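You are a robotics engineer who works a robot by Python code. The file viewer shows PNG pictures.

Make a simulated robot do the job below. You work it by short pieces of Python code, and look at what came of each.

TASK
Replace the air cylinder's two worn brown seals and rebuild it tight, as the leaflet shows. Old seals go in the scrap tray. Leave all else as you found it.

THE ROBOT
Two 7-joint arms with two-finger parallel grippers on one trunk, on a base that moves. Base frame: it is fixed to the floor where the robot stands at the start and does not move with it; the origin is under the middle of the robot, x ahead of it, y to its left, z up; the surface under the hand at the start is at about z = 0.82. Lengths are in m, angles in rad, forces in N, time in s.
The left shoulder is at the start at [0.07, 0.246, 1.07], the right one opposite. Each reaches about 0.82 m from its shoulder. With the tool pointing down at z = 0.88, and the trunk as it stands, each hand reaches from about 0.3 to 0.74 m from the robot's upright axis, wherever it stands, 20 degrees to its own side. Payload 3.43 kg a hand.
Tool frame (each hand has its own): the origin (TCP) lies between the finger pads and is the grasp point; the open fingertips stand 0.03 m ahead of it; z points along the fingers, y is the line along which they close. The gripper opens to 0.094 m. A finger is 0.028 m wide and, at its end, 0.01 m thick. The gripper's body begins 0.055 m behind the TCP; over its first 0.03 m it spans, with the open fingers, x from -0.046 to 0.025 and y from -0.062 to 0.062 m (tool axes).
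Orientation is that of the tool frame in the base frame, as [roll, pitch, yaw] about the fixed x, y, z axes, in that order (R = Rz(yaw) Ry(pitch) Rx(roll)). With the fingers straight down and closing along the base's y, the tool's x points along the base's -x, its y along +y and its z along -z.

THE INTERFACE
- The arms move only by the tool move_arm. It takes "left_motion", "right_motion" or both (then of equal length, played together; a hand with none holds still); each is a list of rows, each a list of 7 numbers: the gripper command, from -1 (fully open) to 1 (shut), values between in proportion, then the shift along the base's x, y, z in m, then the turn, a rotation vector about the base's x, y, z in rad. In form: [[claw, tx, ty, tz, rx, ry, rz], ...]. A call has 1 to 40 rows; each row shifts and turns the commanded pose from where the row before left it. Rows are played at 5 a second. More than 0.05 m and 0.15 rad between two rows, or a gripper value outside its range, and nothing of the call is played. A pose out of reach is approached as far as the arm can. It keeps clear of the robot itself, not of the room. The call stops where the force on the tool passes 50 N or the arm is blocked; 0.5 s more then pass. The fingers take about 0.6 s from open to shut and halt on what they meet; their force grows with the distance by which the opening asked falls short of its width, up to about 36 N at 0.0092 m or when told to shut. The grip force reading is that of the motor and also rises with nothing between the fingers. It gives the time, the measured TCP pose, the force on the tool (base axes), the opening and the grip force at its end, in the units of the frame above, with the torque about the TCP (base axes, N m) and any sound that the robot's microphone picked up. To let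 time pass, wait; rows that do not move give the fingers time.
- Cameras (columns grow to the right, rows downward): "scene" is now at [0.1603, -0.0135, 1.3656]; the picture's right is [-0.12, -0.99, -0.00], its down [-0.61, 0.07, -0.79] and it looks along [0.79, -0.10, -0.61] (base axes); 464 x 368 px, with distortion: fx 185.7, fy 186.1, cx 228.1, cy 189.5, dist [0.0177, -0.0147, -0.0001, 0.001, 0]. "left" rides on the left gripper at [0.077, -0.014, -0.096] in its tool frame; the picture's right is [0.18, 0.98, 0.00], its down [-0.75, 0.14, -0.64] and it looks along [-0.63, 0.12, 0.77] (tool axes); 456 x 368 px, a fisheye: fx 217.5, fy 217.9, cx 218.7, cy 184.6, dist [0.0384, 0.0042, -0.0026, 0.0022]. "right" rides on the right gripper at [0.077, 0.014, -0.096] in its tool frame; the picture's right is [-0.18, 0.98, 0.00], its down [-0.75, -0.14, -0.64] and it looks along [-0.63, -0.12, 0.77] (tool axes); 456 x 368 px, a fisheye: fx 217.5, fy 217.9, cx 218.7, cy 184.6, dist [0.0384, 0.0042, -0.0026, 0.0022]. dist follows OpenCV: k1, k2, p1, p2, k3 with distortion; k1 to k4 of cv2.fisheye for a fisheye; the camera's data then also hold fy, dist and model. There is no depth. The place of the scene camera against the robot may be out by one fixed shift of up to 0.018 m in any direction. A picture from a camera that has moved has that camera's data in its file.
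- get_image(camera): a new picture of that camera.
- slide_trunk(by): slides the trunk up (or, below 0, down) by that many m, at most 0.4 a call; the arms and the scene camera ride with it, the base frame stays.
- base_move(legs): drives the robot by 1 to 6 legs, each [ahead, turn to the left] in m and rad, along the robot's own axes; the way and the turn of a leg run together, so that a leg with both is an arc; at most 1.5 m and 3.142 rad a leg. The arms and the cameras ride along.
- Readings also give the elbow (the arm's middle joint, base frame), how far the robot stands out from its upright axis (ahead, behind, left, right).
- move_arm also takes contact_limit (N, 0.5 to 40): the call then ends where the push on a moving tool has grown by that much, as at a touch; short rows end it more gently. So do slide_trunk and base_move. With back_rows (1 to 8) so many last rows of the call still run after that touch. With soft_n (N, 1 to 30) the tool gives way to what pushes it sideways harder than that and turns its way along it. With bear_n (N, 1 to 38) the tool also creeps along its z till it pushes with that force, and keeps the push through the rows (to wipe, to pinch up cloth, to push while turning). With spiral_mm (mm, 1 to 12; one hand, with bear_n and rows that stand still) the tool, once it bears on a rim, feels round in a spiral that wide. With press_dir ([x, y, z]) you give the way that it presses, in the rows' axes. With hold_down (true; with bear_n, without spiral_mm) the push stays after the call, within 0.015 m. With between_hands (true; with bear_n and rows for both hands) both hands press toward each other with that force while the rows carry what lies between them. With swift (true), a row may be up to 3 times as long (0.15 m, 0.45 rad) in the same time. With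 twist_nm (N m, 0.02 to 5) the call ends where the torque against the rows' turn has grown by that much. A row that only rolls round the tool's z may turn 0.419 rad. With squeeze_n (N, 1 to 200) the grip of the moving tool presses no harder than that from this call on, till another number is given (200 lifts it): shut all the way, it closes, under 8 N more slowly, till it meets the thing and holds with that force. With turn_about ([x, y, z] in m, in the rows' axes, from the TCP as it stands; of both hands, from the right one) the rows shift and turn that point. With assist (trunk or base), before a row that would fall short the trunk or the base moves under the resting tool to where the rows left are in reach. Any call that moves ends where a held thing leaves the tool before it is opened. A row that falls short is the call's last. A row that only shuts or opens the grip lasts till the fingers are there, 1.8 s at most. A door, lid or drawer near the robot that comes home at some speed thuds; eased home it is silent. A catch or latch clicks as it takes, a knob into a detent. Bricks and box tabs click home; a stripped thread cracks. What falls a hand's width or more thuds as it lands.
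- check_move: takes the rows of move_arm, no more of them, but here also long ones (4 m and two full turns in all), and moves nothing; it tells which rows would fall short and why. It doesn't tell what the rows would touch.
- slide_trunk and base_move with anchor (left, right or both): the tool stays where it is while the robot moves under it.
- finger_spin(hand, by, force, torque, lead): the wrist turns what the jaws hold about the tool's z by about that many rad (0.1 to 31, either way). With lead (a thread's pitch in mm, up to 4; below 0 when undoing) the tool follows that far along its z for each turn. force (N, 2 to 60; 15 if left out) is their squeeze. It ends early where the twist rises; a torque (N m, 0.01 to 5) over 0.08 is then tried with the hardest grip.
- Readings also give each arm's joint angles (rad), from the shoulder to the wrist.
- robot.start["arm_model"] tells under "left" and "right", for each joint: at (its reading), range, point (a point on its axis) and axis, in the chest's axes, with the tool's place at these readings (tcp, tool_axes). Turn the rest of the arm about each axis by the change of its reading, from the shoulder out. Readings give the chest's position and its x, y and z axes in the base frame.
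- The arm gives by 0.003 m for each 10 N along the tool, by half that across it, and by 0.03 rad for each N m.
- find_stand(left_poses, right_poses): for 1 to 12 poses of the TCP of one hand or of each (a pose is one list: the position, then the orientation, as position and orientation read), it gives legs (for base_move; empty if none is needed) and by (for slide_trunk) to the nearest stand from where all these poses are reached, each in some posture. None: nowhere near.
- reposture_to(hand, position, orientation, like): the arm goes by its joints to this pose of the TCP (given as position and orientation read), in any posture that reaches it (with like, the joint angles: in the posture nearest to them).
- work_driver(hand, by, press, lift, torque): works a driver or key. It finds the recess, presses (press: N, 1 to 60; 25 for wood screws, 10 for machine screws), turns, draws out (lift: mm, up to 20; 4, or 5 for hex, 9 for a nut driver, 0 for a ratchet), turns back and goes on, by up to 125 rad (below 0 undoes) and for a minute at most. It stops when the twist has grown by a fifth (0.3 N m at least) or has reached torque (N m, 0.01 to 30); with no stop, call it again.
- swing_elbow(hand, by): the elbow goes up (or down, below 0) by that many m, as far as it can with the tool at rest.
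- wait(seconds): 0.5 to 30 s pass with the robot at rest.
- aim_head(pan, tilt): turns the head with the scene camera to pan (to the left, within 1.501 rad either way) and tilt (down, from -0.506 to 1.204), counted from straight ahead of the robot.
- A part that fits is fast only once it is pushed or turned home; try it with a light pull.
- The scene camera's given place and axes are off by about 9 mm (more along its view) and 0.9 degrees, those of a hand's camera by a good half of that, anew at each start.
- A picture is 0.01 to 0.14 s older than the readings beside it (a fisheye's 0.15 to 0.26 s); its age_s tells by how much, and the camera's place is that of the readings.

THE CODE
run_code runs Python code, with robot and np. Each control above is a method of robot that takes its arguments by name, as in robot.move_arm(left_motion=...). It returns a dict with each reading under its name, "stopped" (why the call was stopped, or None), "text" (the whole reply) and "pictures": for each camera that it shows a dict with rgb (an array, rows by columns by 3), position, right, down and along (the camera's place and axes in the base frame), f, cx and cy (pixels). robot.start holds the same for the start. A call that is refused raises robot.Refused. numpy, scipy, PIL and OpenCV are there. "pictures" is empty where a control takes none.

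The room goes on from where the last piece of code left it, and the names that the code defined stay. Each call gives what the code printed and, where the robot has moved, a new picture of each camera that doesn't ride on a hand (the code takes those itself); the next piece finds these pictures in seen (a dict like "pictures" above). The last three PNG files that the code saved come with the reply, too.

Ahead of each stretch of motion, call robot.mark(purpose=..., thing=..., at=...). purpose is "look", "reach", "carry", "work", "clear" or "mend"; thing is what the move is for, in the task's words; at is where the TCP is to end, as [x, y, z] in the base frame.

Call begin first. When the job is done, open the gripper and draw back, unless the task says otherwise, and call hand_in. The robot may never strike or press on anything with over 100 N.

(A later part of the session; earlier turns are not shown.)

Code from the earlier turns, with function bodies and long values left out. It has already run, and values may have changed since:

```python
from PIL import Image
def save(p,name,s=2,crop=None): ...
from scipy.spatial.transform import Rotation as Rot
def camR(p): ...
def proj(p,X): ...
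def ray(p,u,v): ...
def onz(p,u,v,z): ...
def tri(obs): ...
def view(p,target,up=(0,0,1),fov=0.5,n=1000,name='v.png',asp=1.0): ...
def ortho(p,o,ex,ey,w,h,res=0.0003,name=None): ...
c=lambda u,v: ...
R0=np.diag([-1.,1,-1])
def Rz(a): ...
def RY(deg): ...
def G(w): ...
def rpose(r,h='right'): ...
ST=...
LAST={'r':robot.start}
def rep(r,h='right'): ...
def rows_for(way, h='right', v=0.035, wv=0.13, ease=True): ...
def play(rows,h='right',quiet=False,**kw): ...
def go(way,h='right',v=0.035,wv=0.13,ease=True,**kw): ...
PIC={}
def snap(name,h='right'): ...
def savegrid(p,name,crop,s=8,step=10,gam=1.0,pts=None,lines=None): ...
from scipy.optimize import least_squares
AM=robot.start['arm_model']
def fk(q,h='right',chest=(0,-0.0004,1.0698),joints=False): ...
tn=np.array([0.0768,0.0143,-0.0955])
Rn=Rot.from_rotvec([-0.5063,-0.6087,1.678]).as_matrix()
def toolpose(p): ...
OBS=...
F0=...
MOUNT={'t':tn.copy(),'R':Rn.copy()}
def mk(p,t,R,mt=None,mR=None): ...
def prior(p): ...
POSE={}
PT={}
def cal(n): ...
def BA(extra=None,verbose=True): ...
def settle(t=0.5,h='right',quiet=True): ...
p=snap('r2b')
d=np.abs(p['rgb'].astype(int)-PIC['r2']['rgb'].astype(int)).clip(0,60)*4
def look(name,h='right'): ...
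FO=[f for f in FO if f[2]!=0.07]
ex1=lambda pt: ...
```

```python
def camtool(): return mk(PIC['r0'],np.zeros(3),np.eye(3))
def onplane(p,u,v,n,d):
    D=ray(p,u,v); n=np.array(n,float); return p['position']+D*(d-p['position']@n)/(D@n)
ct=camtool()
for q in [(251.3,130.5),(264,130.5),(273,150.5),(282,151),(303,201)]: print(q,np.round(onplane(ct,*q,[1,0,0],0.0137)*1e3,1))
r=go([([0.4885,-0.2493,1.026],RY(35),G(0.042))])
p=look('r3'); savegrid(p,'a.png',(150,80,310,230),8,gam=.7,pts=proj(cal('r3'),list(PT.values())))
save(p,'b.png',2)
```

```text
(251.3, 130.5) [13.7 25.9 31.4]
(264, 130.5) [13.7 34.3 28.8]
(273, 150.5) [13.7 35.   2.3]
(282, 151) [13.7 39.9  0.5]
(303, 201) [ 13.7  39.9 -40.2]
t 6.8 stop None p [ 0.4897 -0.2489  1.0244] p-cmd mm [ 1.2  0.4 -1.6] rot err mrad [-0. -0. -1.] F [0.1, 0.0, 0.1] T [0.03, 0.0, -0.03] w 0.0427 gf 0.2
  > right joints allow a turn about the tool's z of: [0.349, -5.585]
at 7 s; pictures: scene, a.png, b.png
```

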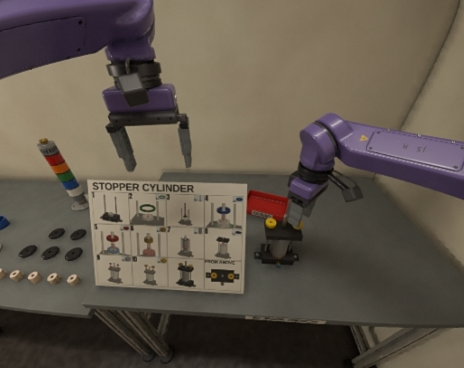

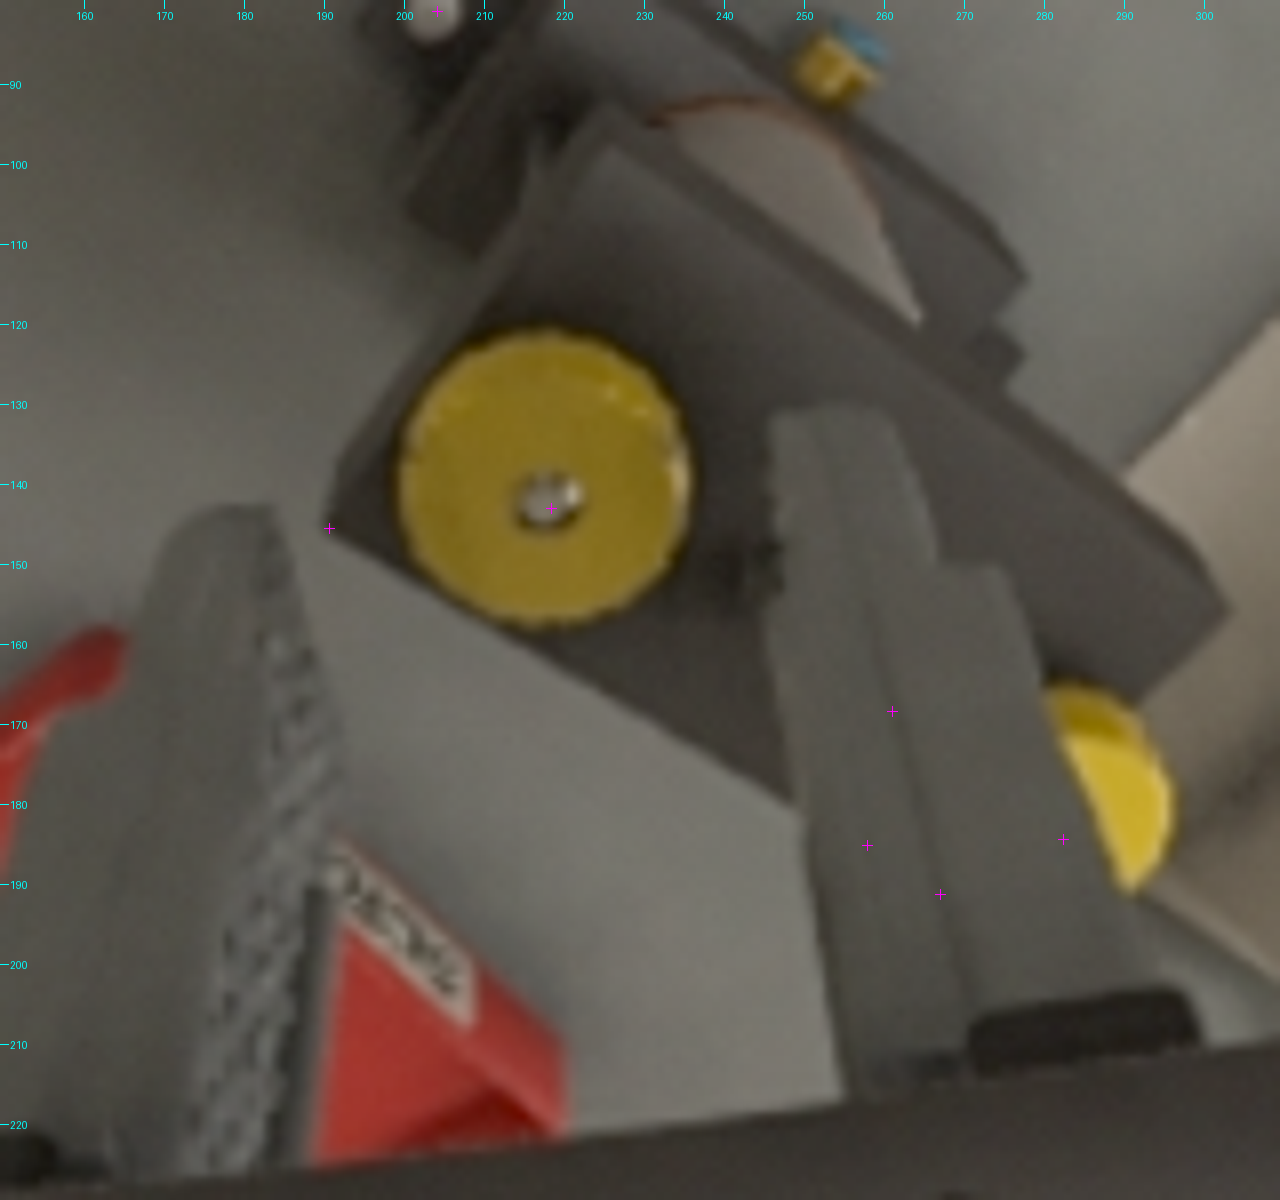

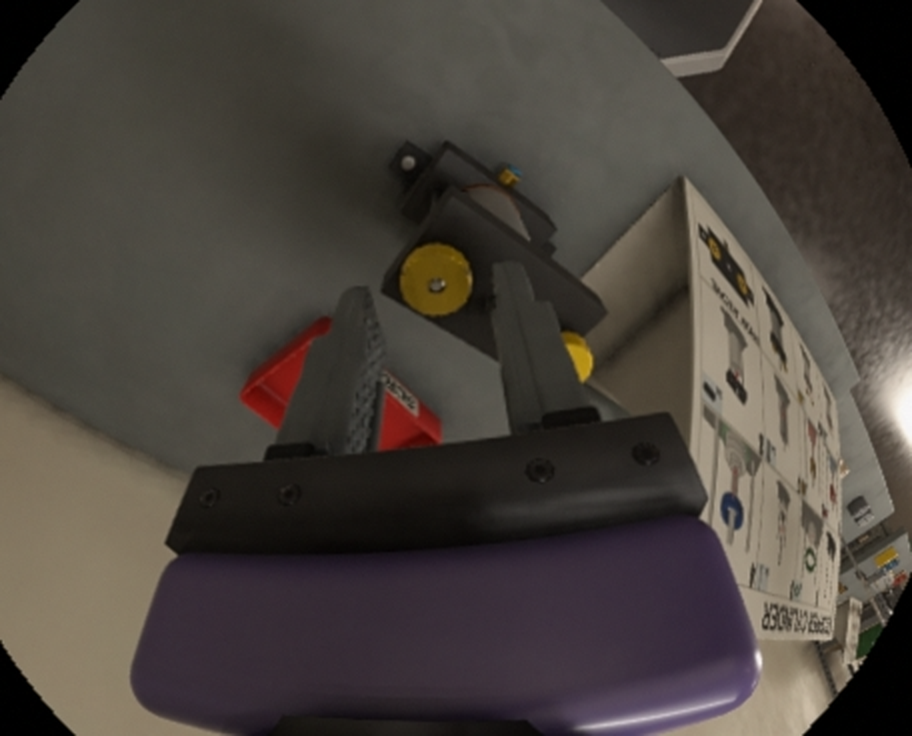

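```python
OBS['nutR']['r3']=(217.8,142.2); OBS['boltR']['r3']=(203.7,81.2); OBS['cap1']['r3']=(190.3,146.2); OBS['cap2']={'r3':(303.3,155.8),'r0':(319.3,57.8)}; OBS['lfF']['r3']=(341.3,88.3)
FO+=[('tipA',-1,0.0427,183.6,142.7),('tipA',1,0.0427,245.5,131),('tipB',-1,0.0427,192.5,172)]
ex1=lambda pt:[(pt['cap1'][2]-pt['cap3'][2])/0.0005,(pt['cap1'][2]-pt['cap2'][2])/0.0005,(pt['nutR'][2]-pt['nutL'][2])/0.0005,(pt['lfF'][2]-pt['lfB'][2])/0.002]
BA(ex1)
def circ(c,r,z=None,n=48):
    a=np.linspace(0,2*np.pi,n,endpoint=False); return np.c_[c[0]+r*np.cos(a),c[1]+r*np.sin(a),np.full(n,c[2] if z is None else z)]
c3=cal('r3'); N=PT['nutR']
savegrid(PIC['r3'],'a.png',(185,110,255,170),14,gam=.7,lines=[proj(c3,circ(N,0.014)),proj(c3,circ(N,0.014,N[2]-0.012)),proj(c3,circ(N,0.003))])
for n in ['r2b','r3']:
    p=PIC[n]; print(n,'cam',np.round((toolpose(p)[0]-p['cmd'][0])*1e3,1),'read',np.round((p['read'][0]-p['cmd'][0])*1e3,1),'fk',np.round((fk(p['q'])[0]-p['cmd'][0])*1e3,1))
```

```text
nutR [ 0.4888 -0.2489  0.9804] {'r0': [0.1, -0.1], 'r2b': [0.0, -0.3], 'r3': [0.1, 0.2]}
nutL [ 0.5023 -0.1783  0.9804] {'r0': [0.1, -0.0], 'r2b': [-0.0, -0.0]}
rod [ 0.496  -0.213   1.0061] {'r0': [0.0, 0.3], 'r2b': [0.1, -0.1]}
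boltR [ 0.4845 -0.2729  0.83  ] {'r0': [0.3, 0.4], 'r2b': [0.1, -0.2], 'r3': [-0.0, -0.1]}
lfF [ 0.3965 -0.085   0.8208] {'r0': [-0.1, -0.2], 'r2b': [-0.5, 0.0], 'r3': [0.3, -0.1]}
lfB [ 0.5854 -0.1232  0.8202] {'r0': [-0.3, -0.3], 'r2b': [-0.1, 0.3]}
cap1 [ 0.5139 -0.2653  0.9572] {'r0': [0.4, 0.0], 'r2b': [-0.3, 0.1], 'r3': [-0.0, -0.4]}
cap3 [ 0.5315 -0.1719  0.9572] {'r0': [-0.1, 0.3], 'r2b': [0.2, 0.0]}
cap2 [ 0.4774 -0.1624  0.9571] {'r3': [0.0, 0.3], 'r0': [-0.2, -0.4]}
tipA -1 0.0503 [ 0.  -0.1]; tipA 1 0.0503 [-0.1  0.6]; tipA -1 0.094 [ 0.1 -0.3]; tipA 1 0.094 [ 0.3 -0.3]; tipB -1 0.0503 [0.3 0.4]; tipB -1 0.094 [-0.2 -0. ]; tipB 1 0.094 [-0.2 -1. ]; s1 -1 0 [-0.1  0.1]; s1 1 0 [-0.1 -0.1]; s2 -1 0 [-0.   0.1]; s2 1 0 [-0.  -0.1]; c1 -1 0 [-0.2  0.2]; c1 1 0 [-0.1 -0.1]; tipA -1 0.0427 [-0.2 -0.5]; tipA 1 0.0427 [0.2 0.9]; tipB -1 0.0427 [0.3 0.7]; 
 {'tipA': [0.0137, 0.0007, 0.0304], 'tipB': [-0.0135, 0.0008, 0.0302], 's1': [0.0237, 0.0399, -0.0625], 's2': [0.0237, 0.0219, -0.0625], 'c1': [0.0231, 0.0472, -0.0728]}
mount [ 4.8  1.7 -9.   2.2  1.7 -4.4] sd [0.9 0.5 1.3 2.  3.  3.3] cost 17.75613107575817
{'nutR': [0.7, 0.7, 2.0], 'nutL': [0.8, 1.3, 2.0], 'rod': [0.8, 1.5, 2.6]}
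{'r0': [0.1, 0.1, -0.0, -0.1, -0.0, 0.2], 'r2b': [0.1, -0.4, -0.2, -0.2, -0.5, -0.1], 'r3': [-0.1, 0.2, 0.2, 0.4, 0.4, -0.1]}
r2b cam [ 0.6  0.7 -0.2] read [1.2 0.7 0.1] fk [ 0.8 -0.7 -0.9]
r3 cam [0.9 1.  0.1] read [ 1.5  0.  -1.1] fk [ 0.4  0.5 -0.8]
at 7 s; pictures: a.png
```

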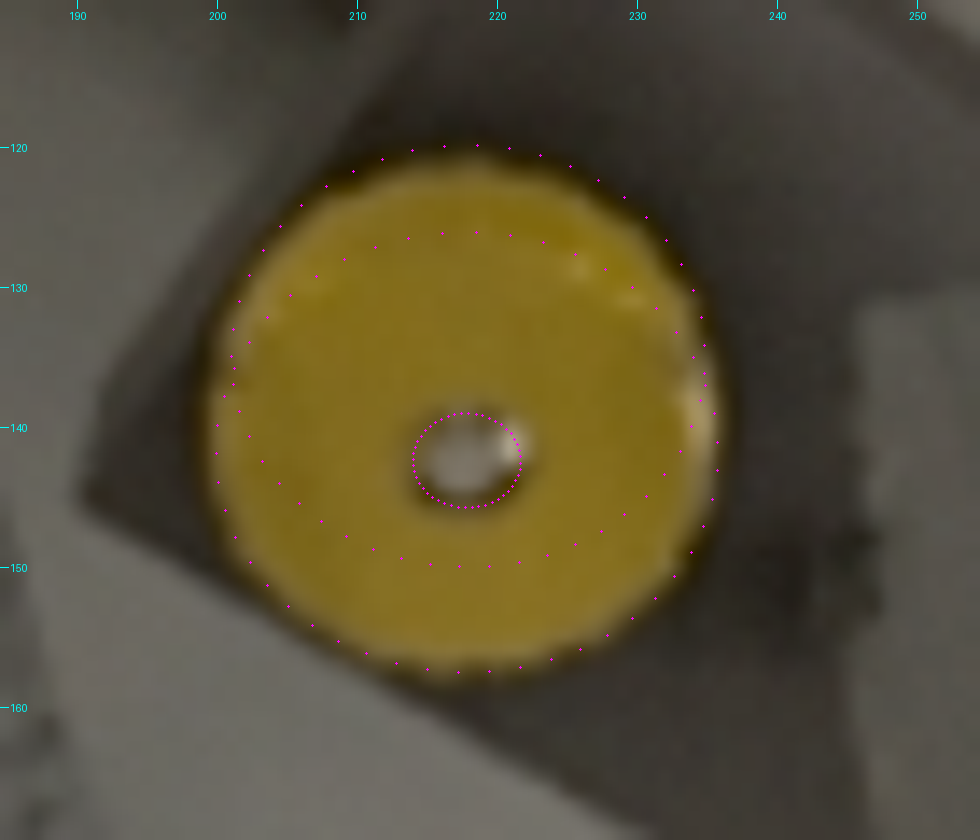

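```python
ST['right']['p']=ST['right']['p']+np.array([0.0008,0.0006,-0.0003])
def grip(g,h='right',n=1,**kw): return play([[g,0,0,0,0,0,0]]*n,h,**kw)
def yaw(h='right'): return np.degrees(Rot.from_matrix(ST[h]['R']@R0.T).as_rotvec()[2])
r=go([([0.4888,-0.2489,0.9985],RY(35),G(0.038))],v=0.015)
r=grip(1,n=3)
robot.mark(purpose='work',thing='right thumb nut',at=[0.4888,-0.2489,1.0])
r=play([[1,0,0,0,0,0,0.04]]*2+[[1,0,0,0,0,0,0]]*2)
```

```text
t 8.8 stop None p [ 0.4873 -0.2488  0.9965] p-cmd mm [-1.5  0.1 -2. ] rot err mrad [-1.  0.  2.] F [-0.2, 0.7, 0.4] T [-0.02, -0.01, -0.01] w 0.0378 gf 0.1
  > right joints allow a turn about the tool's z of: [0.349, -5.585]
t 9.8 stop None p [ 0.4873 -0.2489  0.9964] p-cmd mm [-1.5  0.  -2.1] rot err mrad [-1.  0.  2.] F [-1.1, -0.3, 0.4] T [0.01, 0.0, 0.01] w 0.0263 gf 35.9
  > right joints allow a turn about the tool's z of: [0.349, -5.585]
t 11.4 stop None p [ 0.4876 -0.2488  0.9964] p-cmd mm [-1.2  0.1 -2.1] rot err mrad [-1.  3.  1.] F [-0.1, 1.6, -2.0] T [-0.04, -0.05, -0.07] w 0.0258 gf 36.5
  > right joints allow a turn about the tool's z of: [0.349, -5.585]
at 11 s; pictures: scene
```

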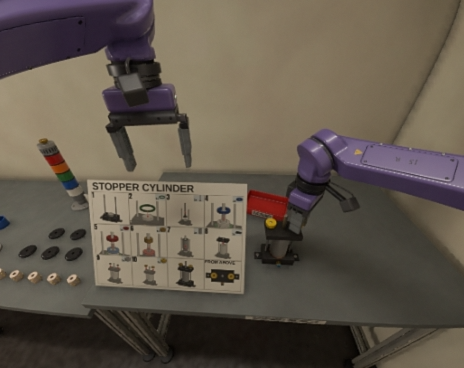

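```python
def dp(n):
    p=PIC[n]; print(n,'cam',np.round((toolpose(p)[0]-p['cmd'][0])*1e3,1),np.round(Rot.from_matrix(toolpose(p)[1]@p['cmd'][1].T).as_rotvec()*1e3,1),'read',np.round((p['read'][0]-p['cmd'][0])*1e3,1),'fk',np.round((fk(p['q'])[0]-p['cmd'][0])*1e3,1))
p=snap('n0'); dp('n0'); savegrid(p,'a.png',(170,110,280,210),9,gam=.7)
def rollrows(g,deg,mx=0.4):
    a=np.radians(deg); n=int(np.ceil(abs(a)/mx)); return [[g,0,0,0,0,0,a/n]]*n
r=play(rollrows(1,125-yaw())+[[1,0,0,0,0,0,0]]*2)
p=look('n1'); rep(LAST['r']); dp('n1'); savegrid(p,'b.png',(170,110,280,210),9,gam=.7)
print(r['right_joint angles'],r['right_elbow'])
```

```text
n0 cam [-0.8 -0.  -1.4] [-3.8  1.2  1.6] read [-1.2  0.1 -2.1] fk [-2.3 -0.8 -2.2]
t 12.7 stop None p [ 0.4887 -0.2491  0.9966] p-cmd mm [-0.1 -0.2 -1.9] rot err mrad [-3. -0.  1.] F [3.2, 1.0, -2.7] T [-0.01, -0.01, -0.07] w 0.0257 gf 35.6
  > right joints allow a turn about the tool's z of: [1.92, -4.014]
t 13.2 stop None p [ 0.4887 -0.2491  0.9966] p-cmd mm [-0.1 -0.2 -1.9] rot err mrad [-3. -0.  1.] F [4.0, 0.5, -2.8] T [0.0, -0.04, -0.09] w 0.0257 gf 35.9
n1 cam [-0.   1.  -1.9] [-2.3 -1.   2.8] read [-0.1 -0.2 -1.9] fk [-1.  -1.1 -0.8]
[2.384, 0.881, 0.909, 1.812, 1.484, 1.785, 1.143] [0.2211, -0.4553, 1.2026]
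at 13 s; pictures: scene, a.png, b.png
```

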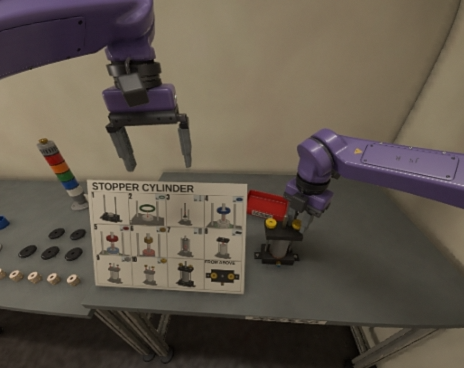

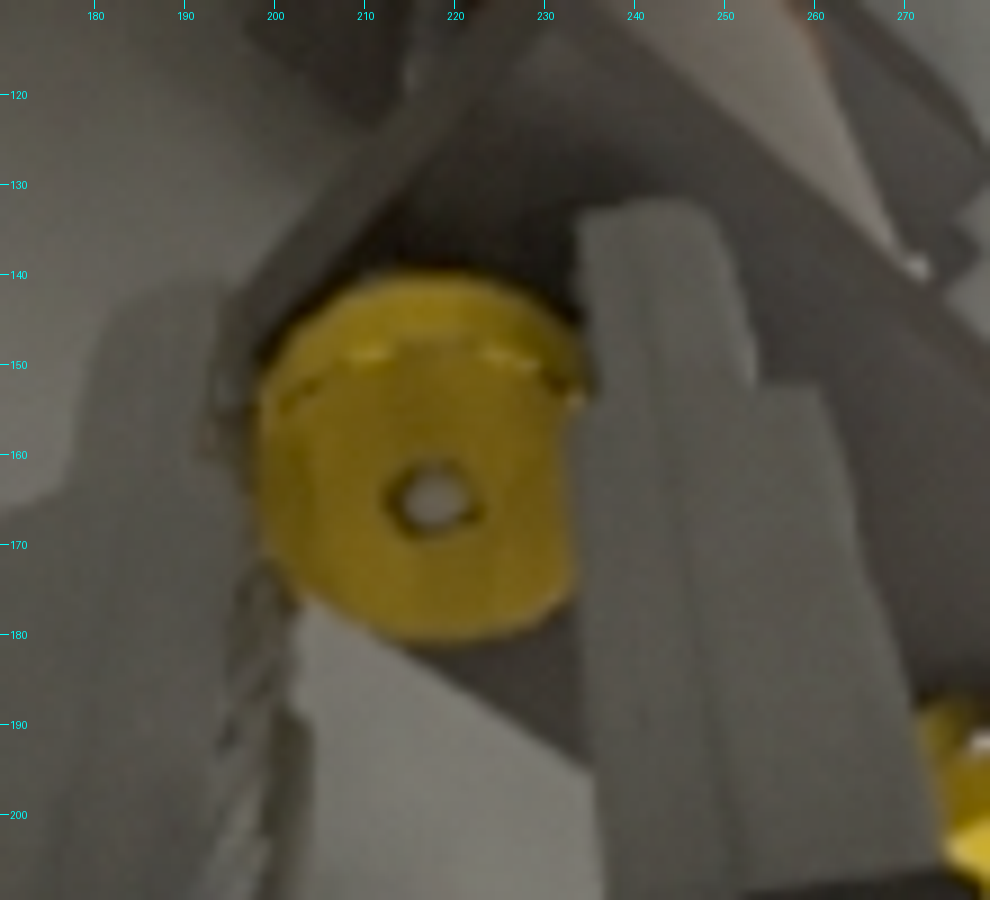

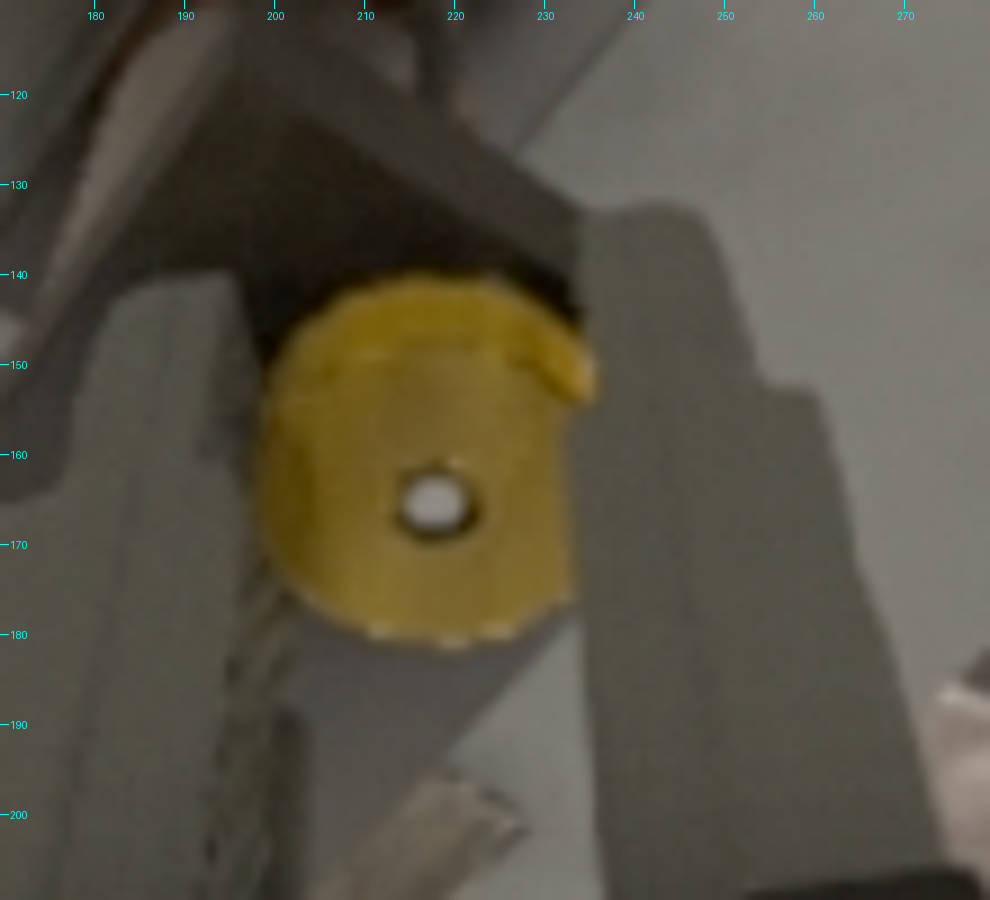

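```python
Z=[0,0,0,0,0,0]
def hole(p,u0,v0,rad=8):
    # centre of the non-yellow hole in a yellow nut
    a=p['rgb'].astype(float); y=(a[...,0]+a[...,1])/2-a[...,2]
    V,U=np.mgrid[:a.shape[0],:a.shape[1]]
    for i in range(4):
        d=np.hypot(U-u0,V-v0); ref=np.median(y[(d>rad)&(d<rad+3)]); w=np.clip(1-y/ref-0.25,0,1)*(d<rad)
        u0,v0=(w*U).sum()/w.sum(),(w*V).sum()/w.sum()
    return u0,v0
def undo_stroke(dz,pull=0.002,a0=35,a1=125,dxy=(0,0),wopen=0.037):
    go_=G(wopen)
    rows=[[go_]+Z]+rollrows(go_,a0-yaw())+[[go_,dxy[0],dxy[1],dz,0,0,0],[go_]+Z,[1]+Z]+rollrows(1,a1-a0)+[[1,0,0,pull,0,0,0]]+[[1]+Z]*3
    return play(rows,quiet=True)
def nutz(n,xy):
    p=PIC[n]; u,v=hole(p,217.7,166); c=cal(n); D=ray(c,u,v); s=(np.array(xy)-c['position'][:2])@D[:2]/(D[:2]@D[:2]); X=c['position']+s*D
    return (round(u,1),round(v,1)),np.round(X,4)
print(nutz('n0',N[:2]),nutz('n1',N[:2]))
for i in range(3):
    r=undo_stroke(0.0003 if i==0 else -0.0017)
    p=snap('n%d'%(i+2)); print(r['time'],r['stopped'],r['right_position'],r['right_wrist_force'],r['right_wrist_torque'],r['right_gripper_width'],nutz('n%d'%(i+2),N[:2]))
    if r['stopped'] or r['right_wrist_force'][2]>-2: break
savegrid(p,'b.png',(170,110,280,210),9,gam=.7)
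```

```text
((np.float64(217.2), np.float64(165.2)), array([ 0.4887, -0.2487,  0.9802])) ((np.float64(218.0), np.float64(166.0)), array([ 0.4886, -0.249 ,  0.9827]))
17.9 None [0.4886, -0.2505, 1.0004] [4.2, -1.9, -0.9] [0.0, 0.08, -0.04] 0.0268 ((np.float64(218.0), np.float64(163.4)), array([ 0.4882, -0.2491,  0.9813]))
at 18 s; pictures: scene, b.png
```

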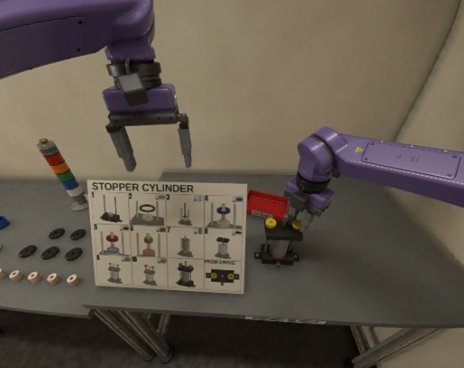

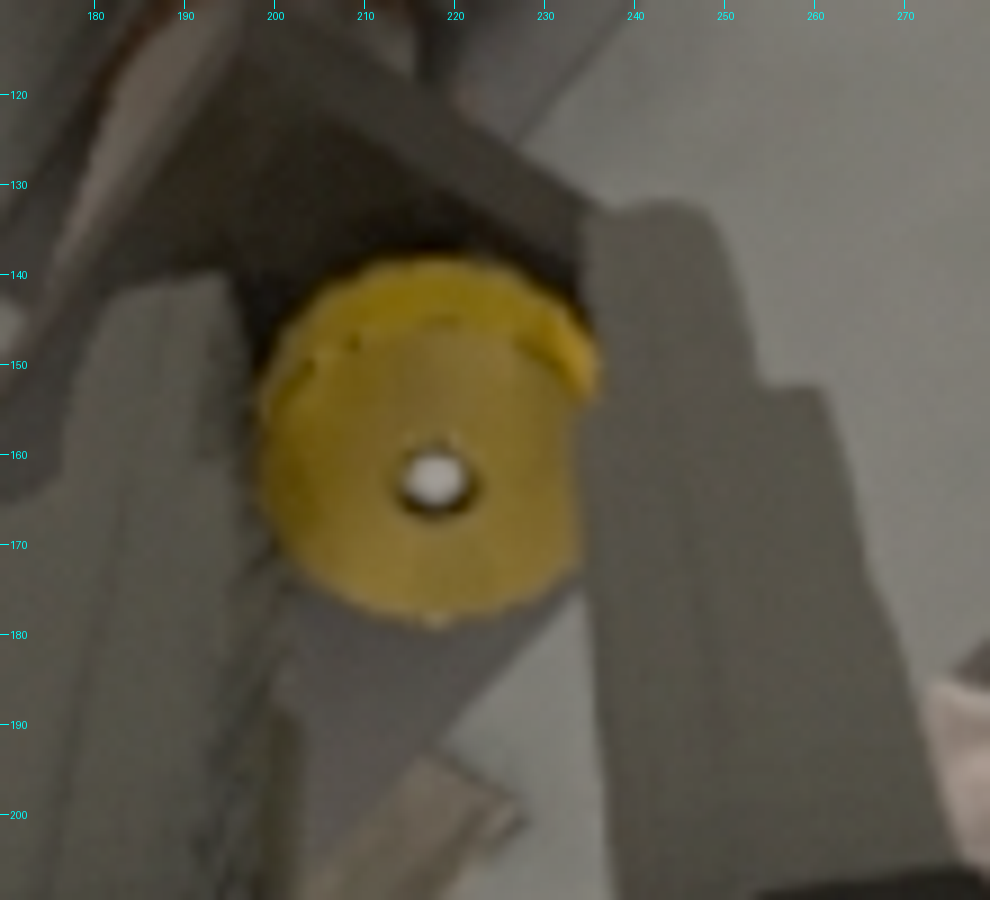

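```python
r=play([[1,0,0,0.002,0,0,0]]+[[1]+Z]*3); p=snap('t'); dp('t'); dp('n2'); print(nutz('t',N[:2]))
```

```text
t 18.8 stop None p [ 0.4886 -0.2505  1.0005] p-cmd mm [-0.2 -1.6 -2.3] rot err mrad [-2. -2. -1.] F [0.8, -1.5, -7.3] T [-0.06, -0.05, 0.05] w 0.0268 gf 35.7
  > right joints allow a turn about the tool's z of: [1.92, -4.014]
t cam [ 0.6 -0.9 -1.9] [-3.6 -2.7 -0.6] read [-0.2 -1.6 -2.3] fk [-0.7 -0.6 -2.2]
n2 cam [ 0.5 -0.9  0.1] [-3.5 -3.8  1.8] read [-0.2 -1.6 -0.4] fk [-0.9 -1.2  0.1]
((np.float64(218.0), np.float64(163.2)), array([ 0.4882, -0.2491,  0.981 ]))
at 19 s; pictures: scene
```

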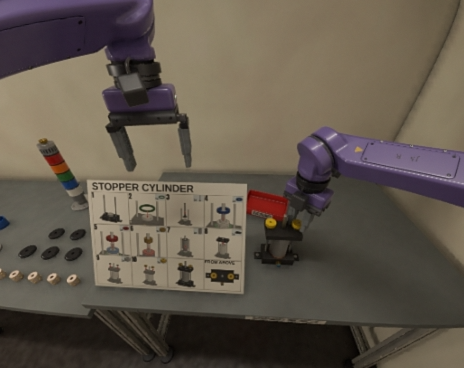

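```python
NS=2
def undo_loop(n,xy,first,rise=0.0003,pull=0.0035):
    global NS
    for i in range(n):
        r=undo_stroke((first if i==0 else -pull)+rise,pull); NS+=1
        p=snap('t'); print(NS,r['time'],r['stopped'],r['right_position'],round(ST['right']['p'][2],4),r['right_wrist_force'],r['right_wrist_torque'],r['right_gripper_width'],nutz('t',xy))
        if r['stopped'] or r['right_wrist_force'][2]>-2: break
    savegrid(p,'b.png',(170,110,280,210),9,gam=.7)
undo_loop(4,N[:2],-0.004)
```

```text
3 23.8 None [0.489, -0.2495, 0.9988] 1.0026 [0.6, 2.3, -8.2] [0.02, -0.06, 0.02] 0.0258 ((np.float64(217.4), np.float64(162.6)), array([ 0.4886, -0.2489,  0.9806]))
4 28.6 None [0.4888, -0.2498, 0.9996] 1.0029 [1.8, 3.0, -6.2] [0.05, -0.09, -0.04] 0.0269 ((np.float64(217.3), np.float64(162.1)), array([ 0.4885, -0.249 ,  0.9807]))
5 33.7 None [0.4887, -0.2496, 0.9991] 1.0032 [-1.2, -1.6, -9.7] [-0.01, -0.01, -0.02] 0.0258 ((np.float64(217.8), np.float64(162.3)), array([ 0.4886, -0.249 ,  0.9791]))
6 38.6 None [0.4875, -0.2497, 1.0011] 1.0035 [3.2, 4.4, -5.9] [0.04, -0.09, -0.01] 0.0268 ((np.float64(217.5), np.float64(161.3)), array([ 0.488 , -0.2492,  0.9815]))
at 39 s; pictures: scene, b.png
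```

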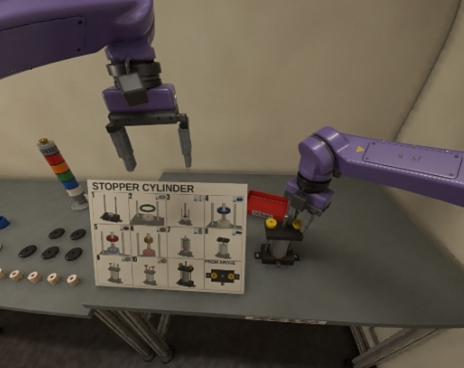

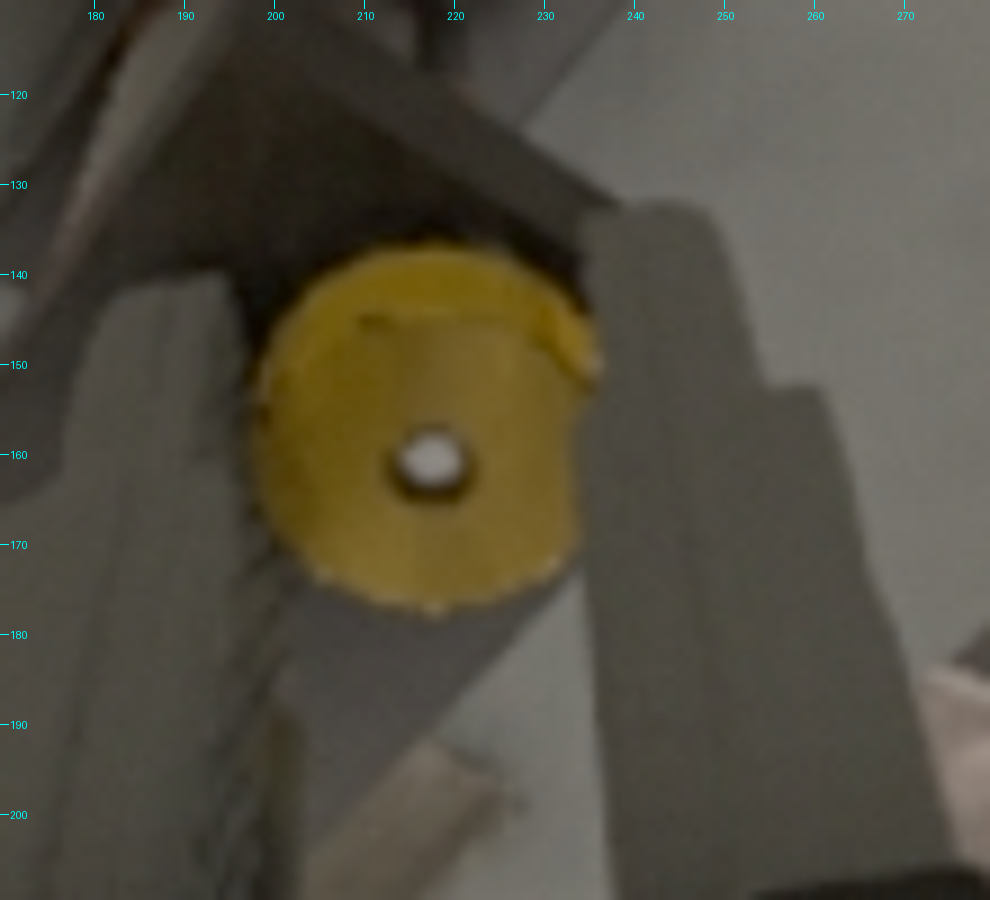

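```python
undo_loop(6,N[:2],-0.0045,rise=0.00025)
```

```text
7 43.5 None [0.4878, -0.2515, 1.0005] 1.0027 [4.1, 1.1, -5.4] [0.01, -0.14, -0.01] 0.0259 ((np.float64(217.6), np.float64(162.3)), array([ 0.4878, -0.2493,  0.9799]))
8 48.8 None [0.4879, -0.2516, 1.0006] 1.003 [1.5, 1.3, -7.8] [0.01, -0.01, 0.03] 0.0268 ((np.float64(217.1), np.float64(162.8)), array([ 0.4886, -0.249 ,  0.9815]))
9 53.7 None [0.4883, -0.2498, 1.0005] 1.0032 [2.7, -0.9, -8.1] [-0.03, -0.06, -0.03] 0.0261 ((np.float64(217.8), np.float64(164.0)), array([ 0.488 , -0.2492,  0.9834]))
10 58.8 None [0.4879, -0.2493, 1.0006] 1.0035 [4.1, -2.3, -5.3] [-0.02, -0.06, -0.03] 0.0268 ((np.float64(217.3), np.float64(162.9)), array([ 0.4884, -0.2491,  0.9829]))
11 63.7 None [0.4882, -0.2486, 1.0] 1.0038 [1.3, 0.3, -6.6] [0.01, -0.06, -0.01] 0.0262 ((np.float64(217.5), np.float64(161.6)), array([ 0.4885, -0.249 ,  0.9819]))
12 68.1 None [0.488, -0.2502, 1.0002] 1.004 [3.8, -1.0, -4.9] [0.0, -0.06, -0.04] 0.0263 ((np.float64(218.0), np.float64(163.7)), array([ 0.4883, -0.2491,  0.9832]))
at 68 s; pictures: scene, b.png
```

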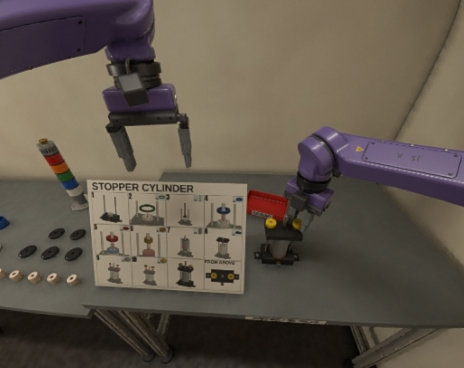

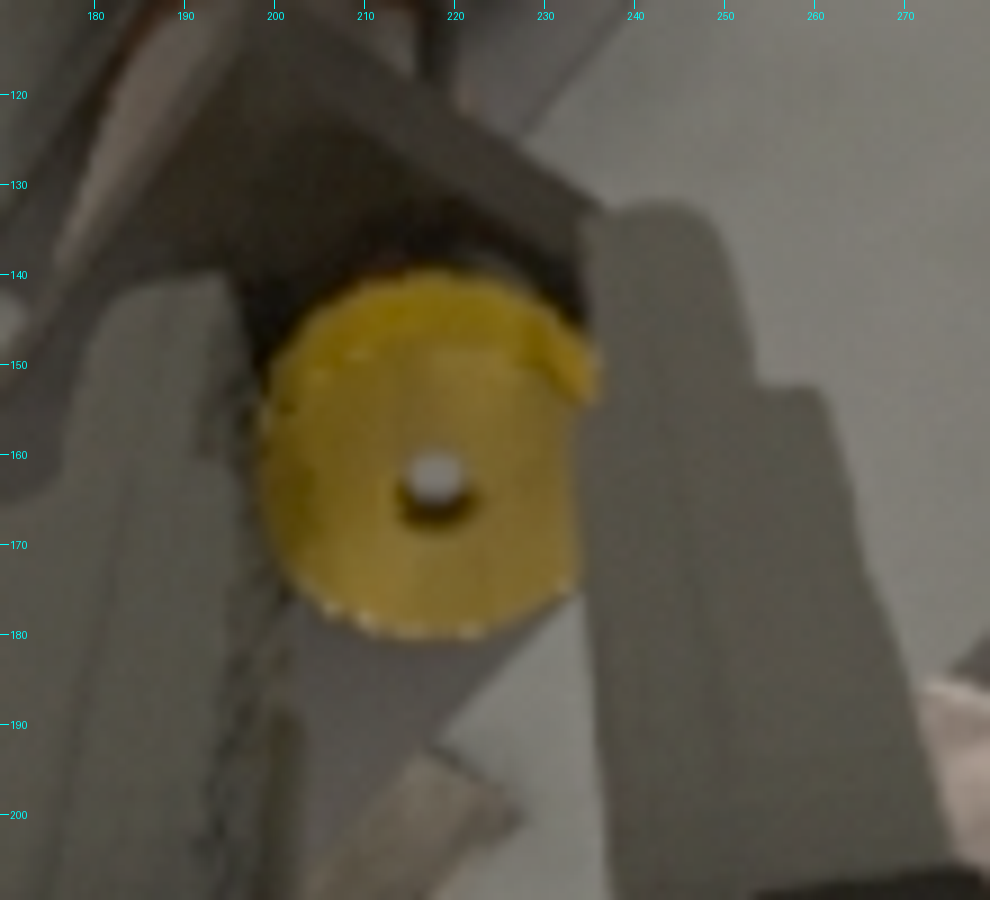

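```python
undo_loop(8,N[:2],-0.0035,rise=0.00025)
```

```text
13 72.9 None [0.4885, -0.2484, 1.0008] 1.0043 [-1.4, 1.8, -5.9] [0.03, -0.12, 0.04] 0.0262 ((np.float64(217.3), np.float64(162.5)), array([ 0.4886, -0.2489,  0.9836]))
14 77.3 None [0.4874, -0.2487, 1.0006] 1.0045 [-1.2, 1.6, -7.3] [0.1, -0.1, 0.0] 0.0265 ((np.float64(217.5), np.float64(161.7)), array([ 0.4878, -0.2493,  0.9834]))
15 81.7 None [0.4877, -0.2491, 1.0004] 1.0048 [-1.7, 2.1, -6.9] [0.08, -0.1, -0.02] 0.0266 ((np.float64(217.3), np.float64(162.8)), array([ 0.4883, -0.2491,  0.9836]))
16 86.1 None [0.4884, -0.2494, 1.0059] 1.005 [1.6, 0.0, -1.1] [-0.05, -0.07, 0.0] 0.0266 ((np.float64(217.9), np.float64(164.4)), array([ 0.4879, -0.2493,  0.9887]))
at 86 s; pictures: scene, b.png
```

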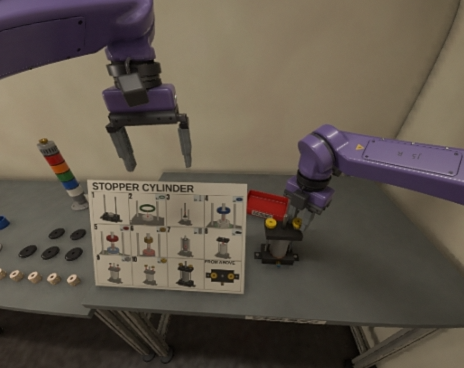

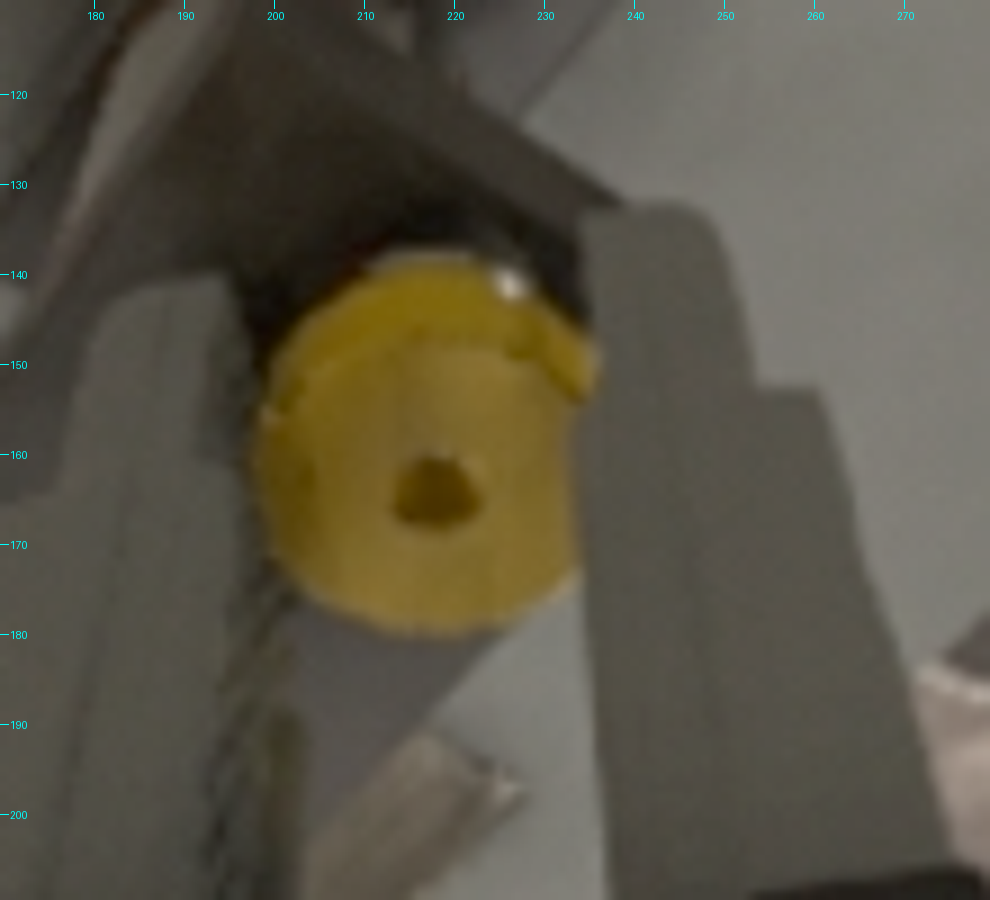

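```python
C=(PT['nutR']+PT['nutL'])/2; U=PT['nutL']-PT['nutR']; U[2]=0; HS=np.linalg.norm(U)/2; U/=2*HS; Fw=np.array([U[1],-U[0],0]); PSI=np.degrees(np.arctan2(U[1],U[0])); print(C,U,HS,PSI)
def W(a,b,z): return np.array([C[0],C[1],0])+a*Fw+b*U+np.array([0,0,z])
robot.mark(purpose='carry',thing='right thumb nut',at=list(W(-0.10,-0.14,0.857)))
p0=ST['right']['p'].copy()
r=go([(p0+[0,0,0.028],None,1)],v=0.012)
r=go([(W(-0.045,-0.085,1.025),RY(PSI),1)],wv=0.14)
p=look('r4'); dp('r4'); save(p,'a.png',2.5); savegrid(p,'b.png',(120,110,290,260),7,gam=.7,pts=proj(cal('r4'),list(PT.values())))
s=robot.get_image(camera='scene')['pictures']['scene']; savegrid(s,'c.png',(245,180,365,280),9,gam=.7)
```

```text
[ 0.49555023 -0.21356464  0.98043964] [0.18829705 0.98211212 0.        ] 0.035957272534420874 79.14658114952202
t 88.2 stop None p [ 0.4891 -0.2491  1.0328] p-cmd mm [ 0.3 -0.2 -0.2] rot err mrad [-1.  2. -2.] F [-0.2, -0.3, -0.7] T [0.01, -0.04, 0.04] w 0.0266 gf 36.1
  > right joints allow a turn about the tool's z of: [1.92, -4.014]
t 90.3 stop None p [ 0.4349 -0.2889  1.0251] p-cmd mm [-0.4 -0.3  0.1] rot err mrad [-1. -0. -2.] F [0.1, 0.0, -0.3] T [0.03, 0.01, 0.01] w 0.0266 gf 35.9
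  > right joints allow a turn about the tool's z of: [1.047, -4.712]
r4 cam [-0.7  1.4  1.6] [ 1.5 -0.4 -1.4] read [-0.3 -0.5  0. ] fk [-1.4 -1.   0.5]
at 91 s; pictures: scene, a.png, b.png, c.png
```

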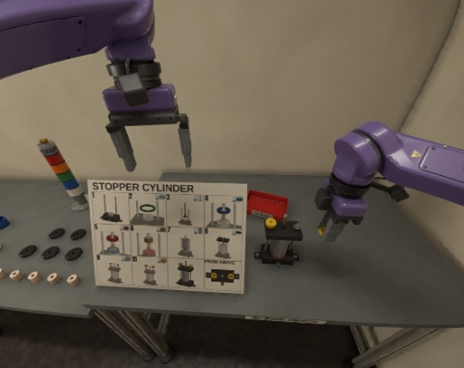

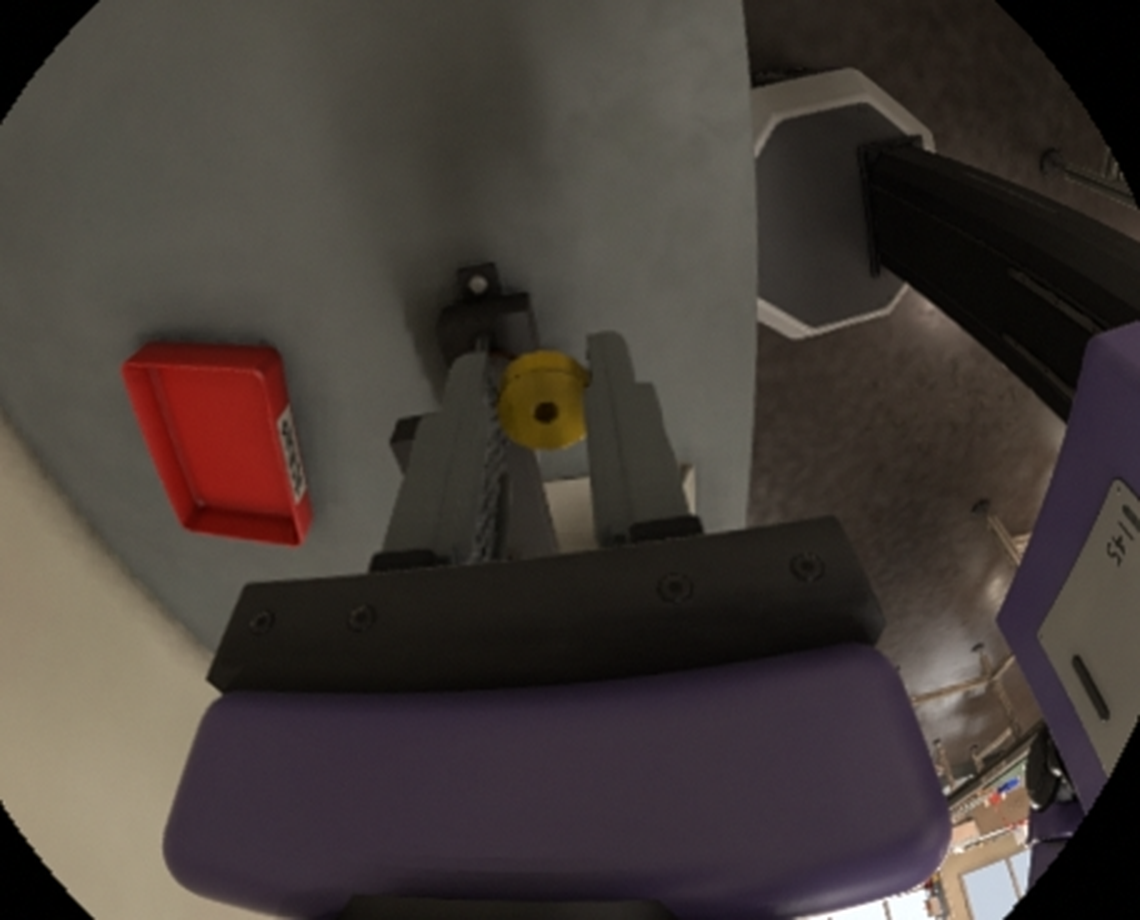

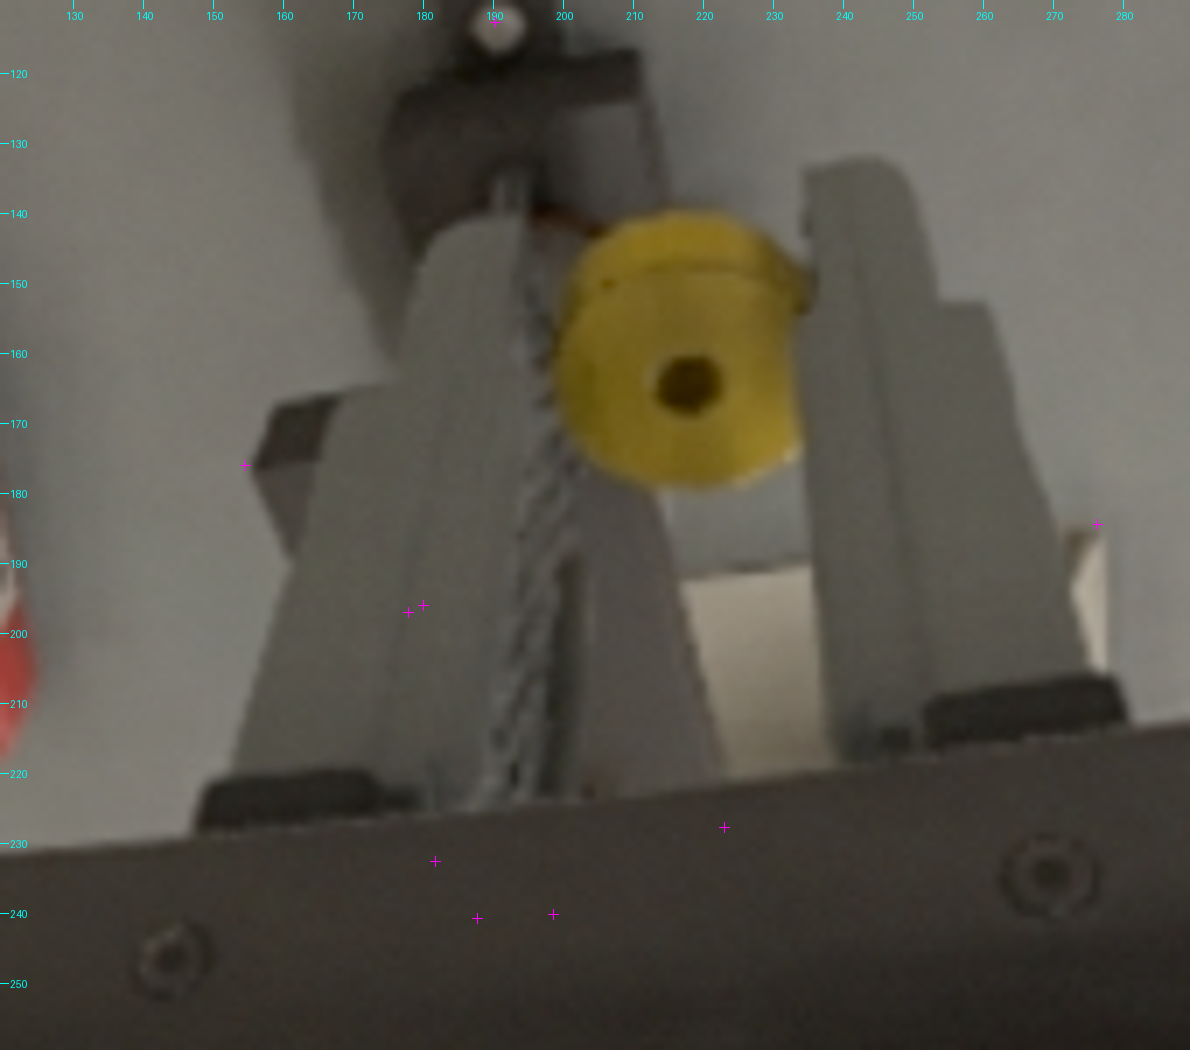

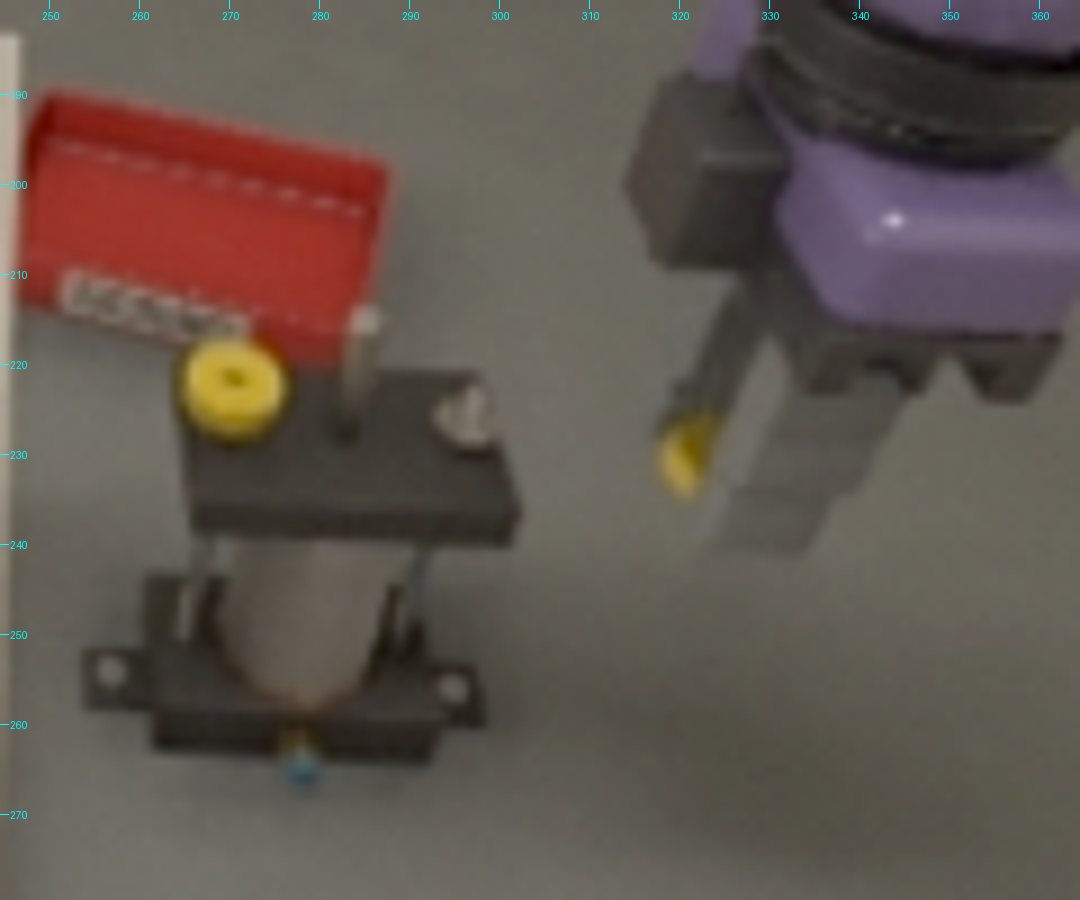

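```python
def sync(r,h='right',xy=False):
    p,R=rpose(r,h); s=ST[h]
    if xy: s['p']=p.copy()
    else: s['p'][2]=p[2]
def touch(dz,lim=3,step=0.003,h='right',**kw):
    n=int(np.ceil(abs(dz)/step)); g=ST[h]['g']
    r=play([[g,0,0,dz/n,0,0,0]]*n,h,quiet=True,contact_limit=lim,**kw)
    if r['stopped']: sync(r,h)
    rep(r,h); return r
r=go([(W(-0.09,-0.13,0.95),None,1),(W(-0.10,-0.14,0.868),None,1)])
r=touch(-0.024,3)
p=look('t'); dp('t'); savegrid(p,'a.png',(150,100,290,220),7,gam=.7)
```

```text
t 92.9 stop None p [ 0.3705 -0.33    0.8652] p-cmd mm [-0.5  2.2 -2.8] rot err mrad [ 1. -1. -2.] F [-0.2, 0.1, -0.2] T [-0.04, 0.03, -0.03] w 0.0266 gf 36.4
  > right joints allow a turn about the tool's z of: [1.047, -4.887]
t 94.8 stop stopped in row 7 (right hand): the force on the tool changed by as much as was asked; the commanded pose now lies on the row's line, as far along as the tool got p [ 0.3699 -0.3329  0.8526] p-cmd mm [-1.1 -0.7  0. ] rot err mrad [ 1. -1. -2.] F [0.7, -0.5, 0.8] T [-0.02, -0.02, 0.01] w 0.0266 gf 36.3
  > right joints allow a turn about the tool's z of: [1.047, -5.061]
  > stopped in row 7 (right hand): the force on the tool changed by as much as was asked; the commanded pose now lies on the row's line, as far along as the tool got
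t cam [-1.1 -1.1  0.2] [ 1.5 -1.8 -1.2] read [-1.2 -0.7 -0.1] fk [-1.3 -0.9 -1.1]
at 95 s; pictures: scene, a.png
```

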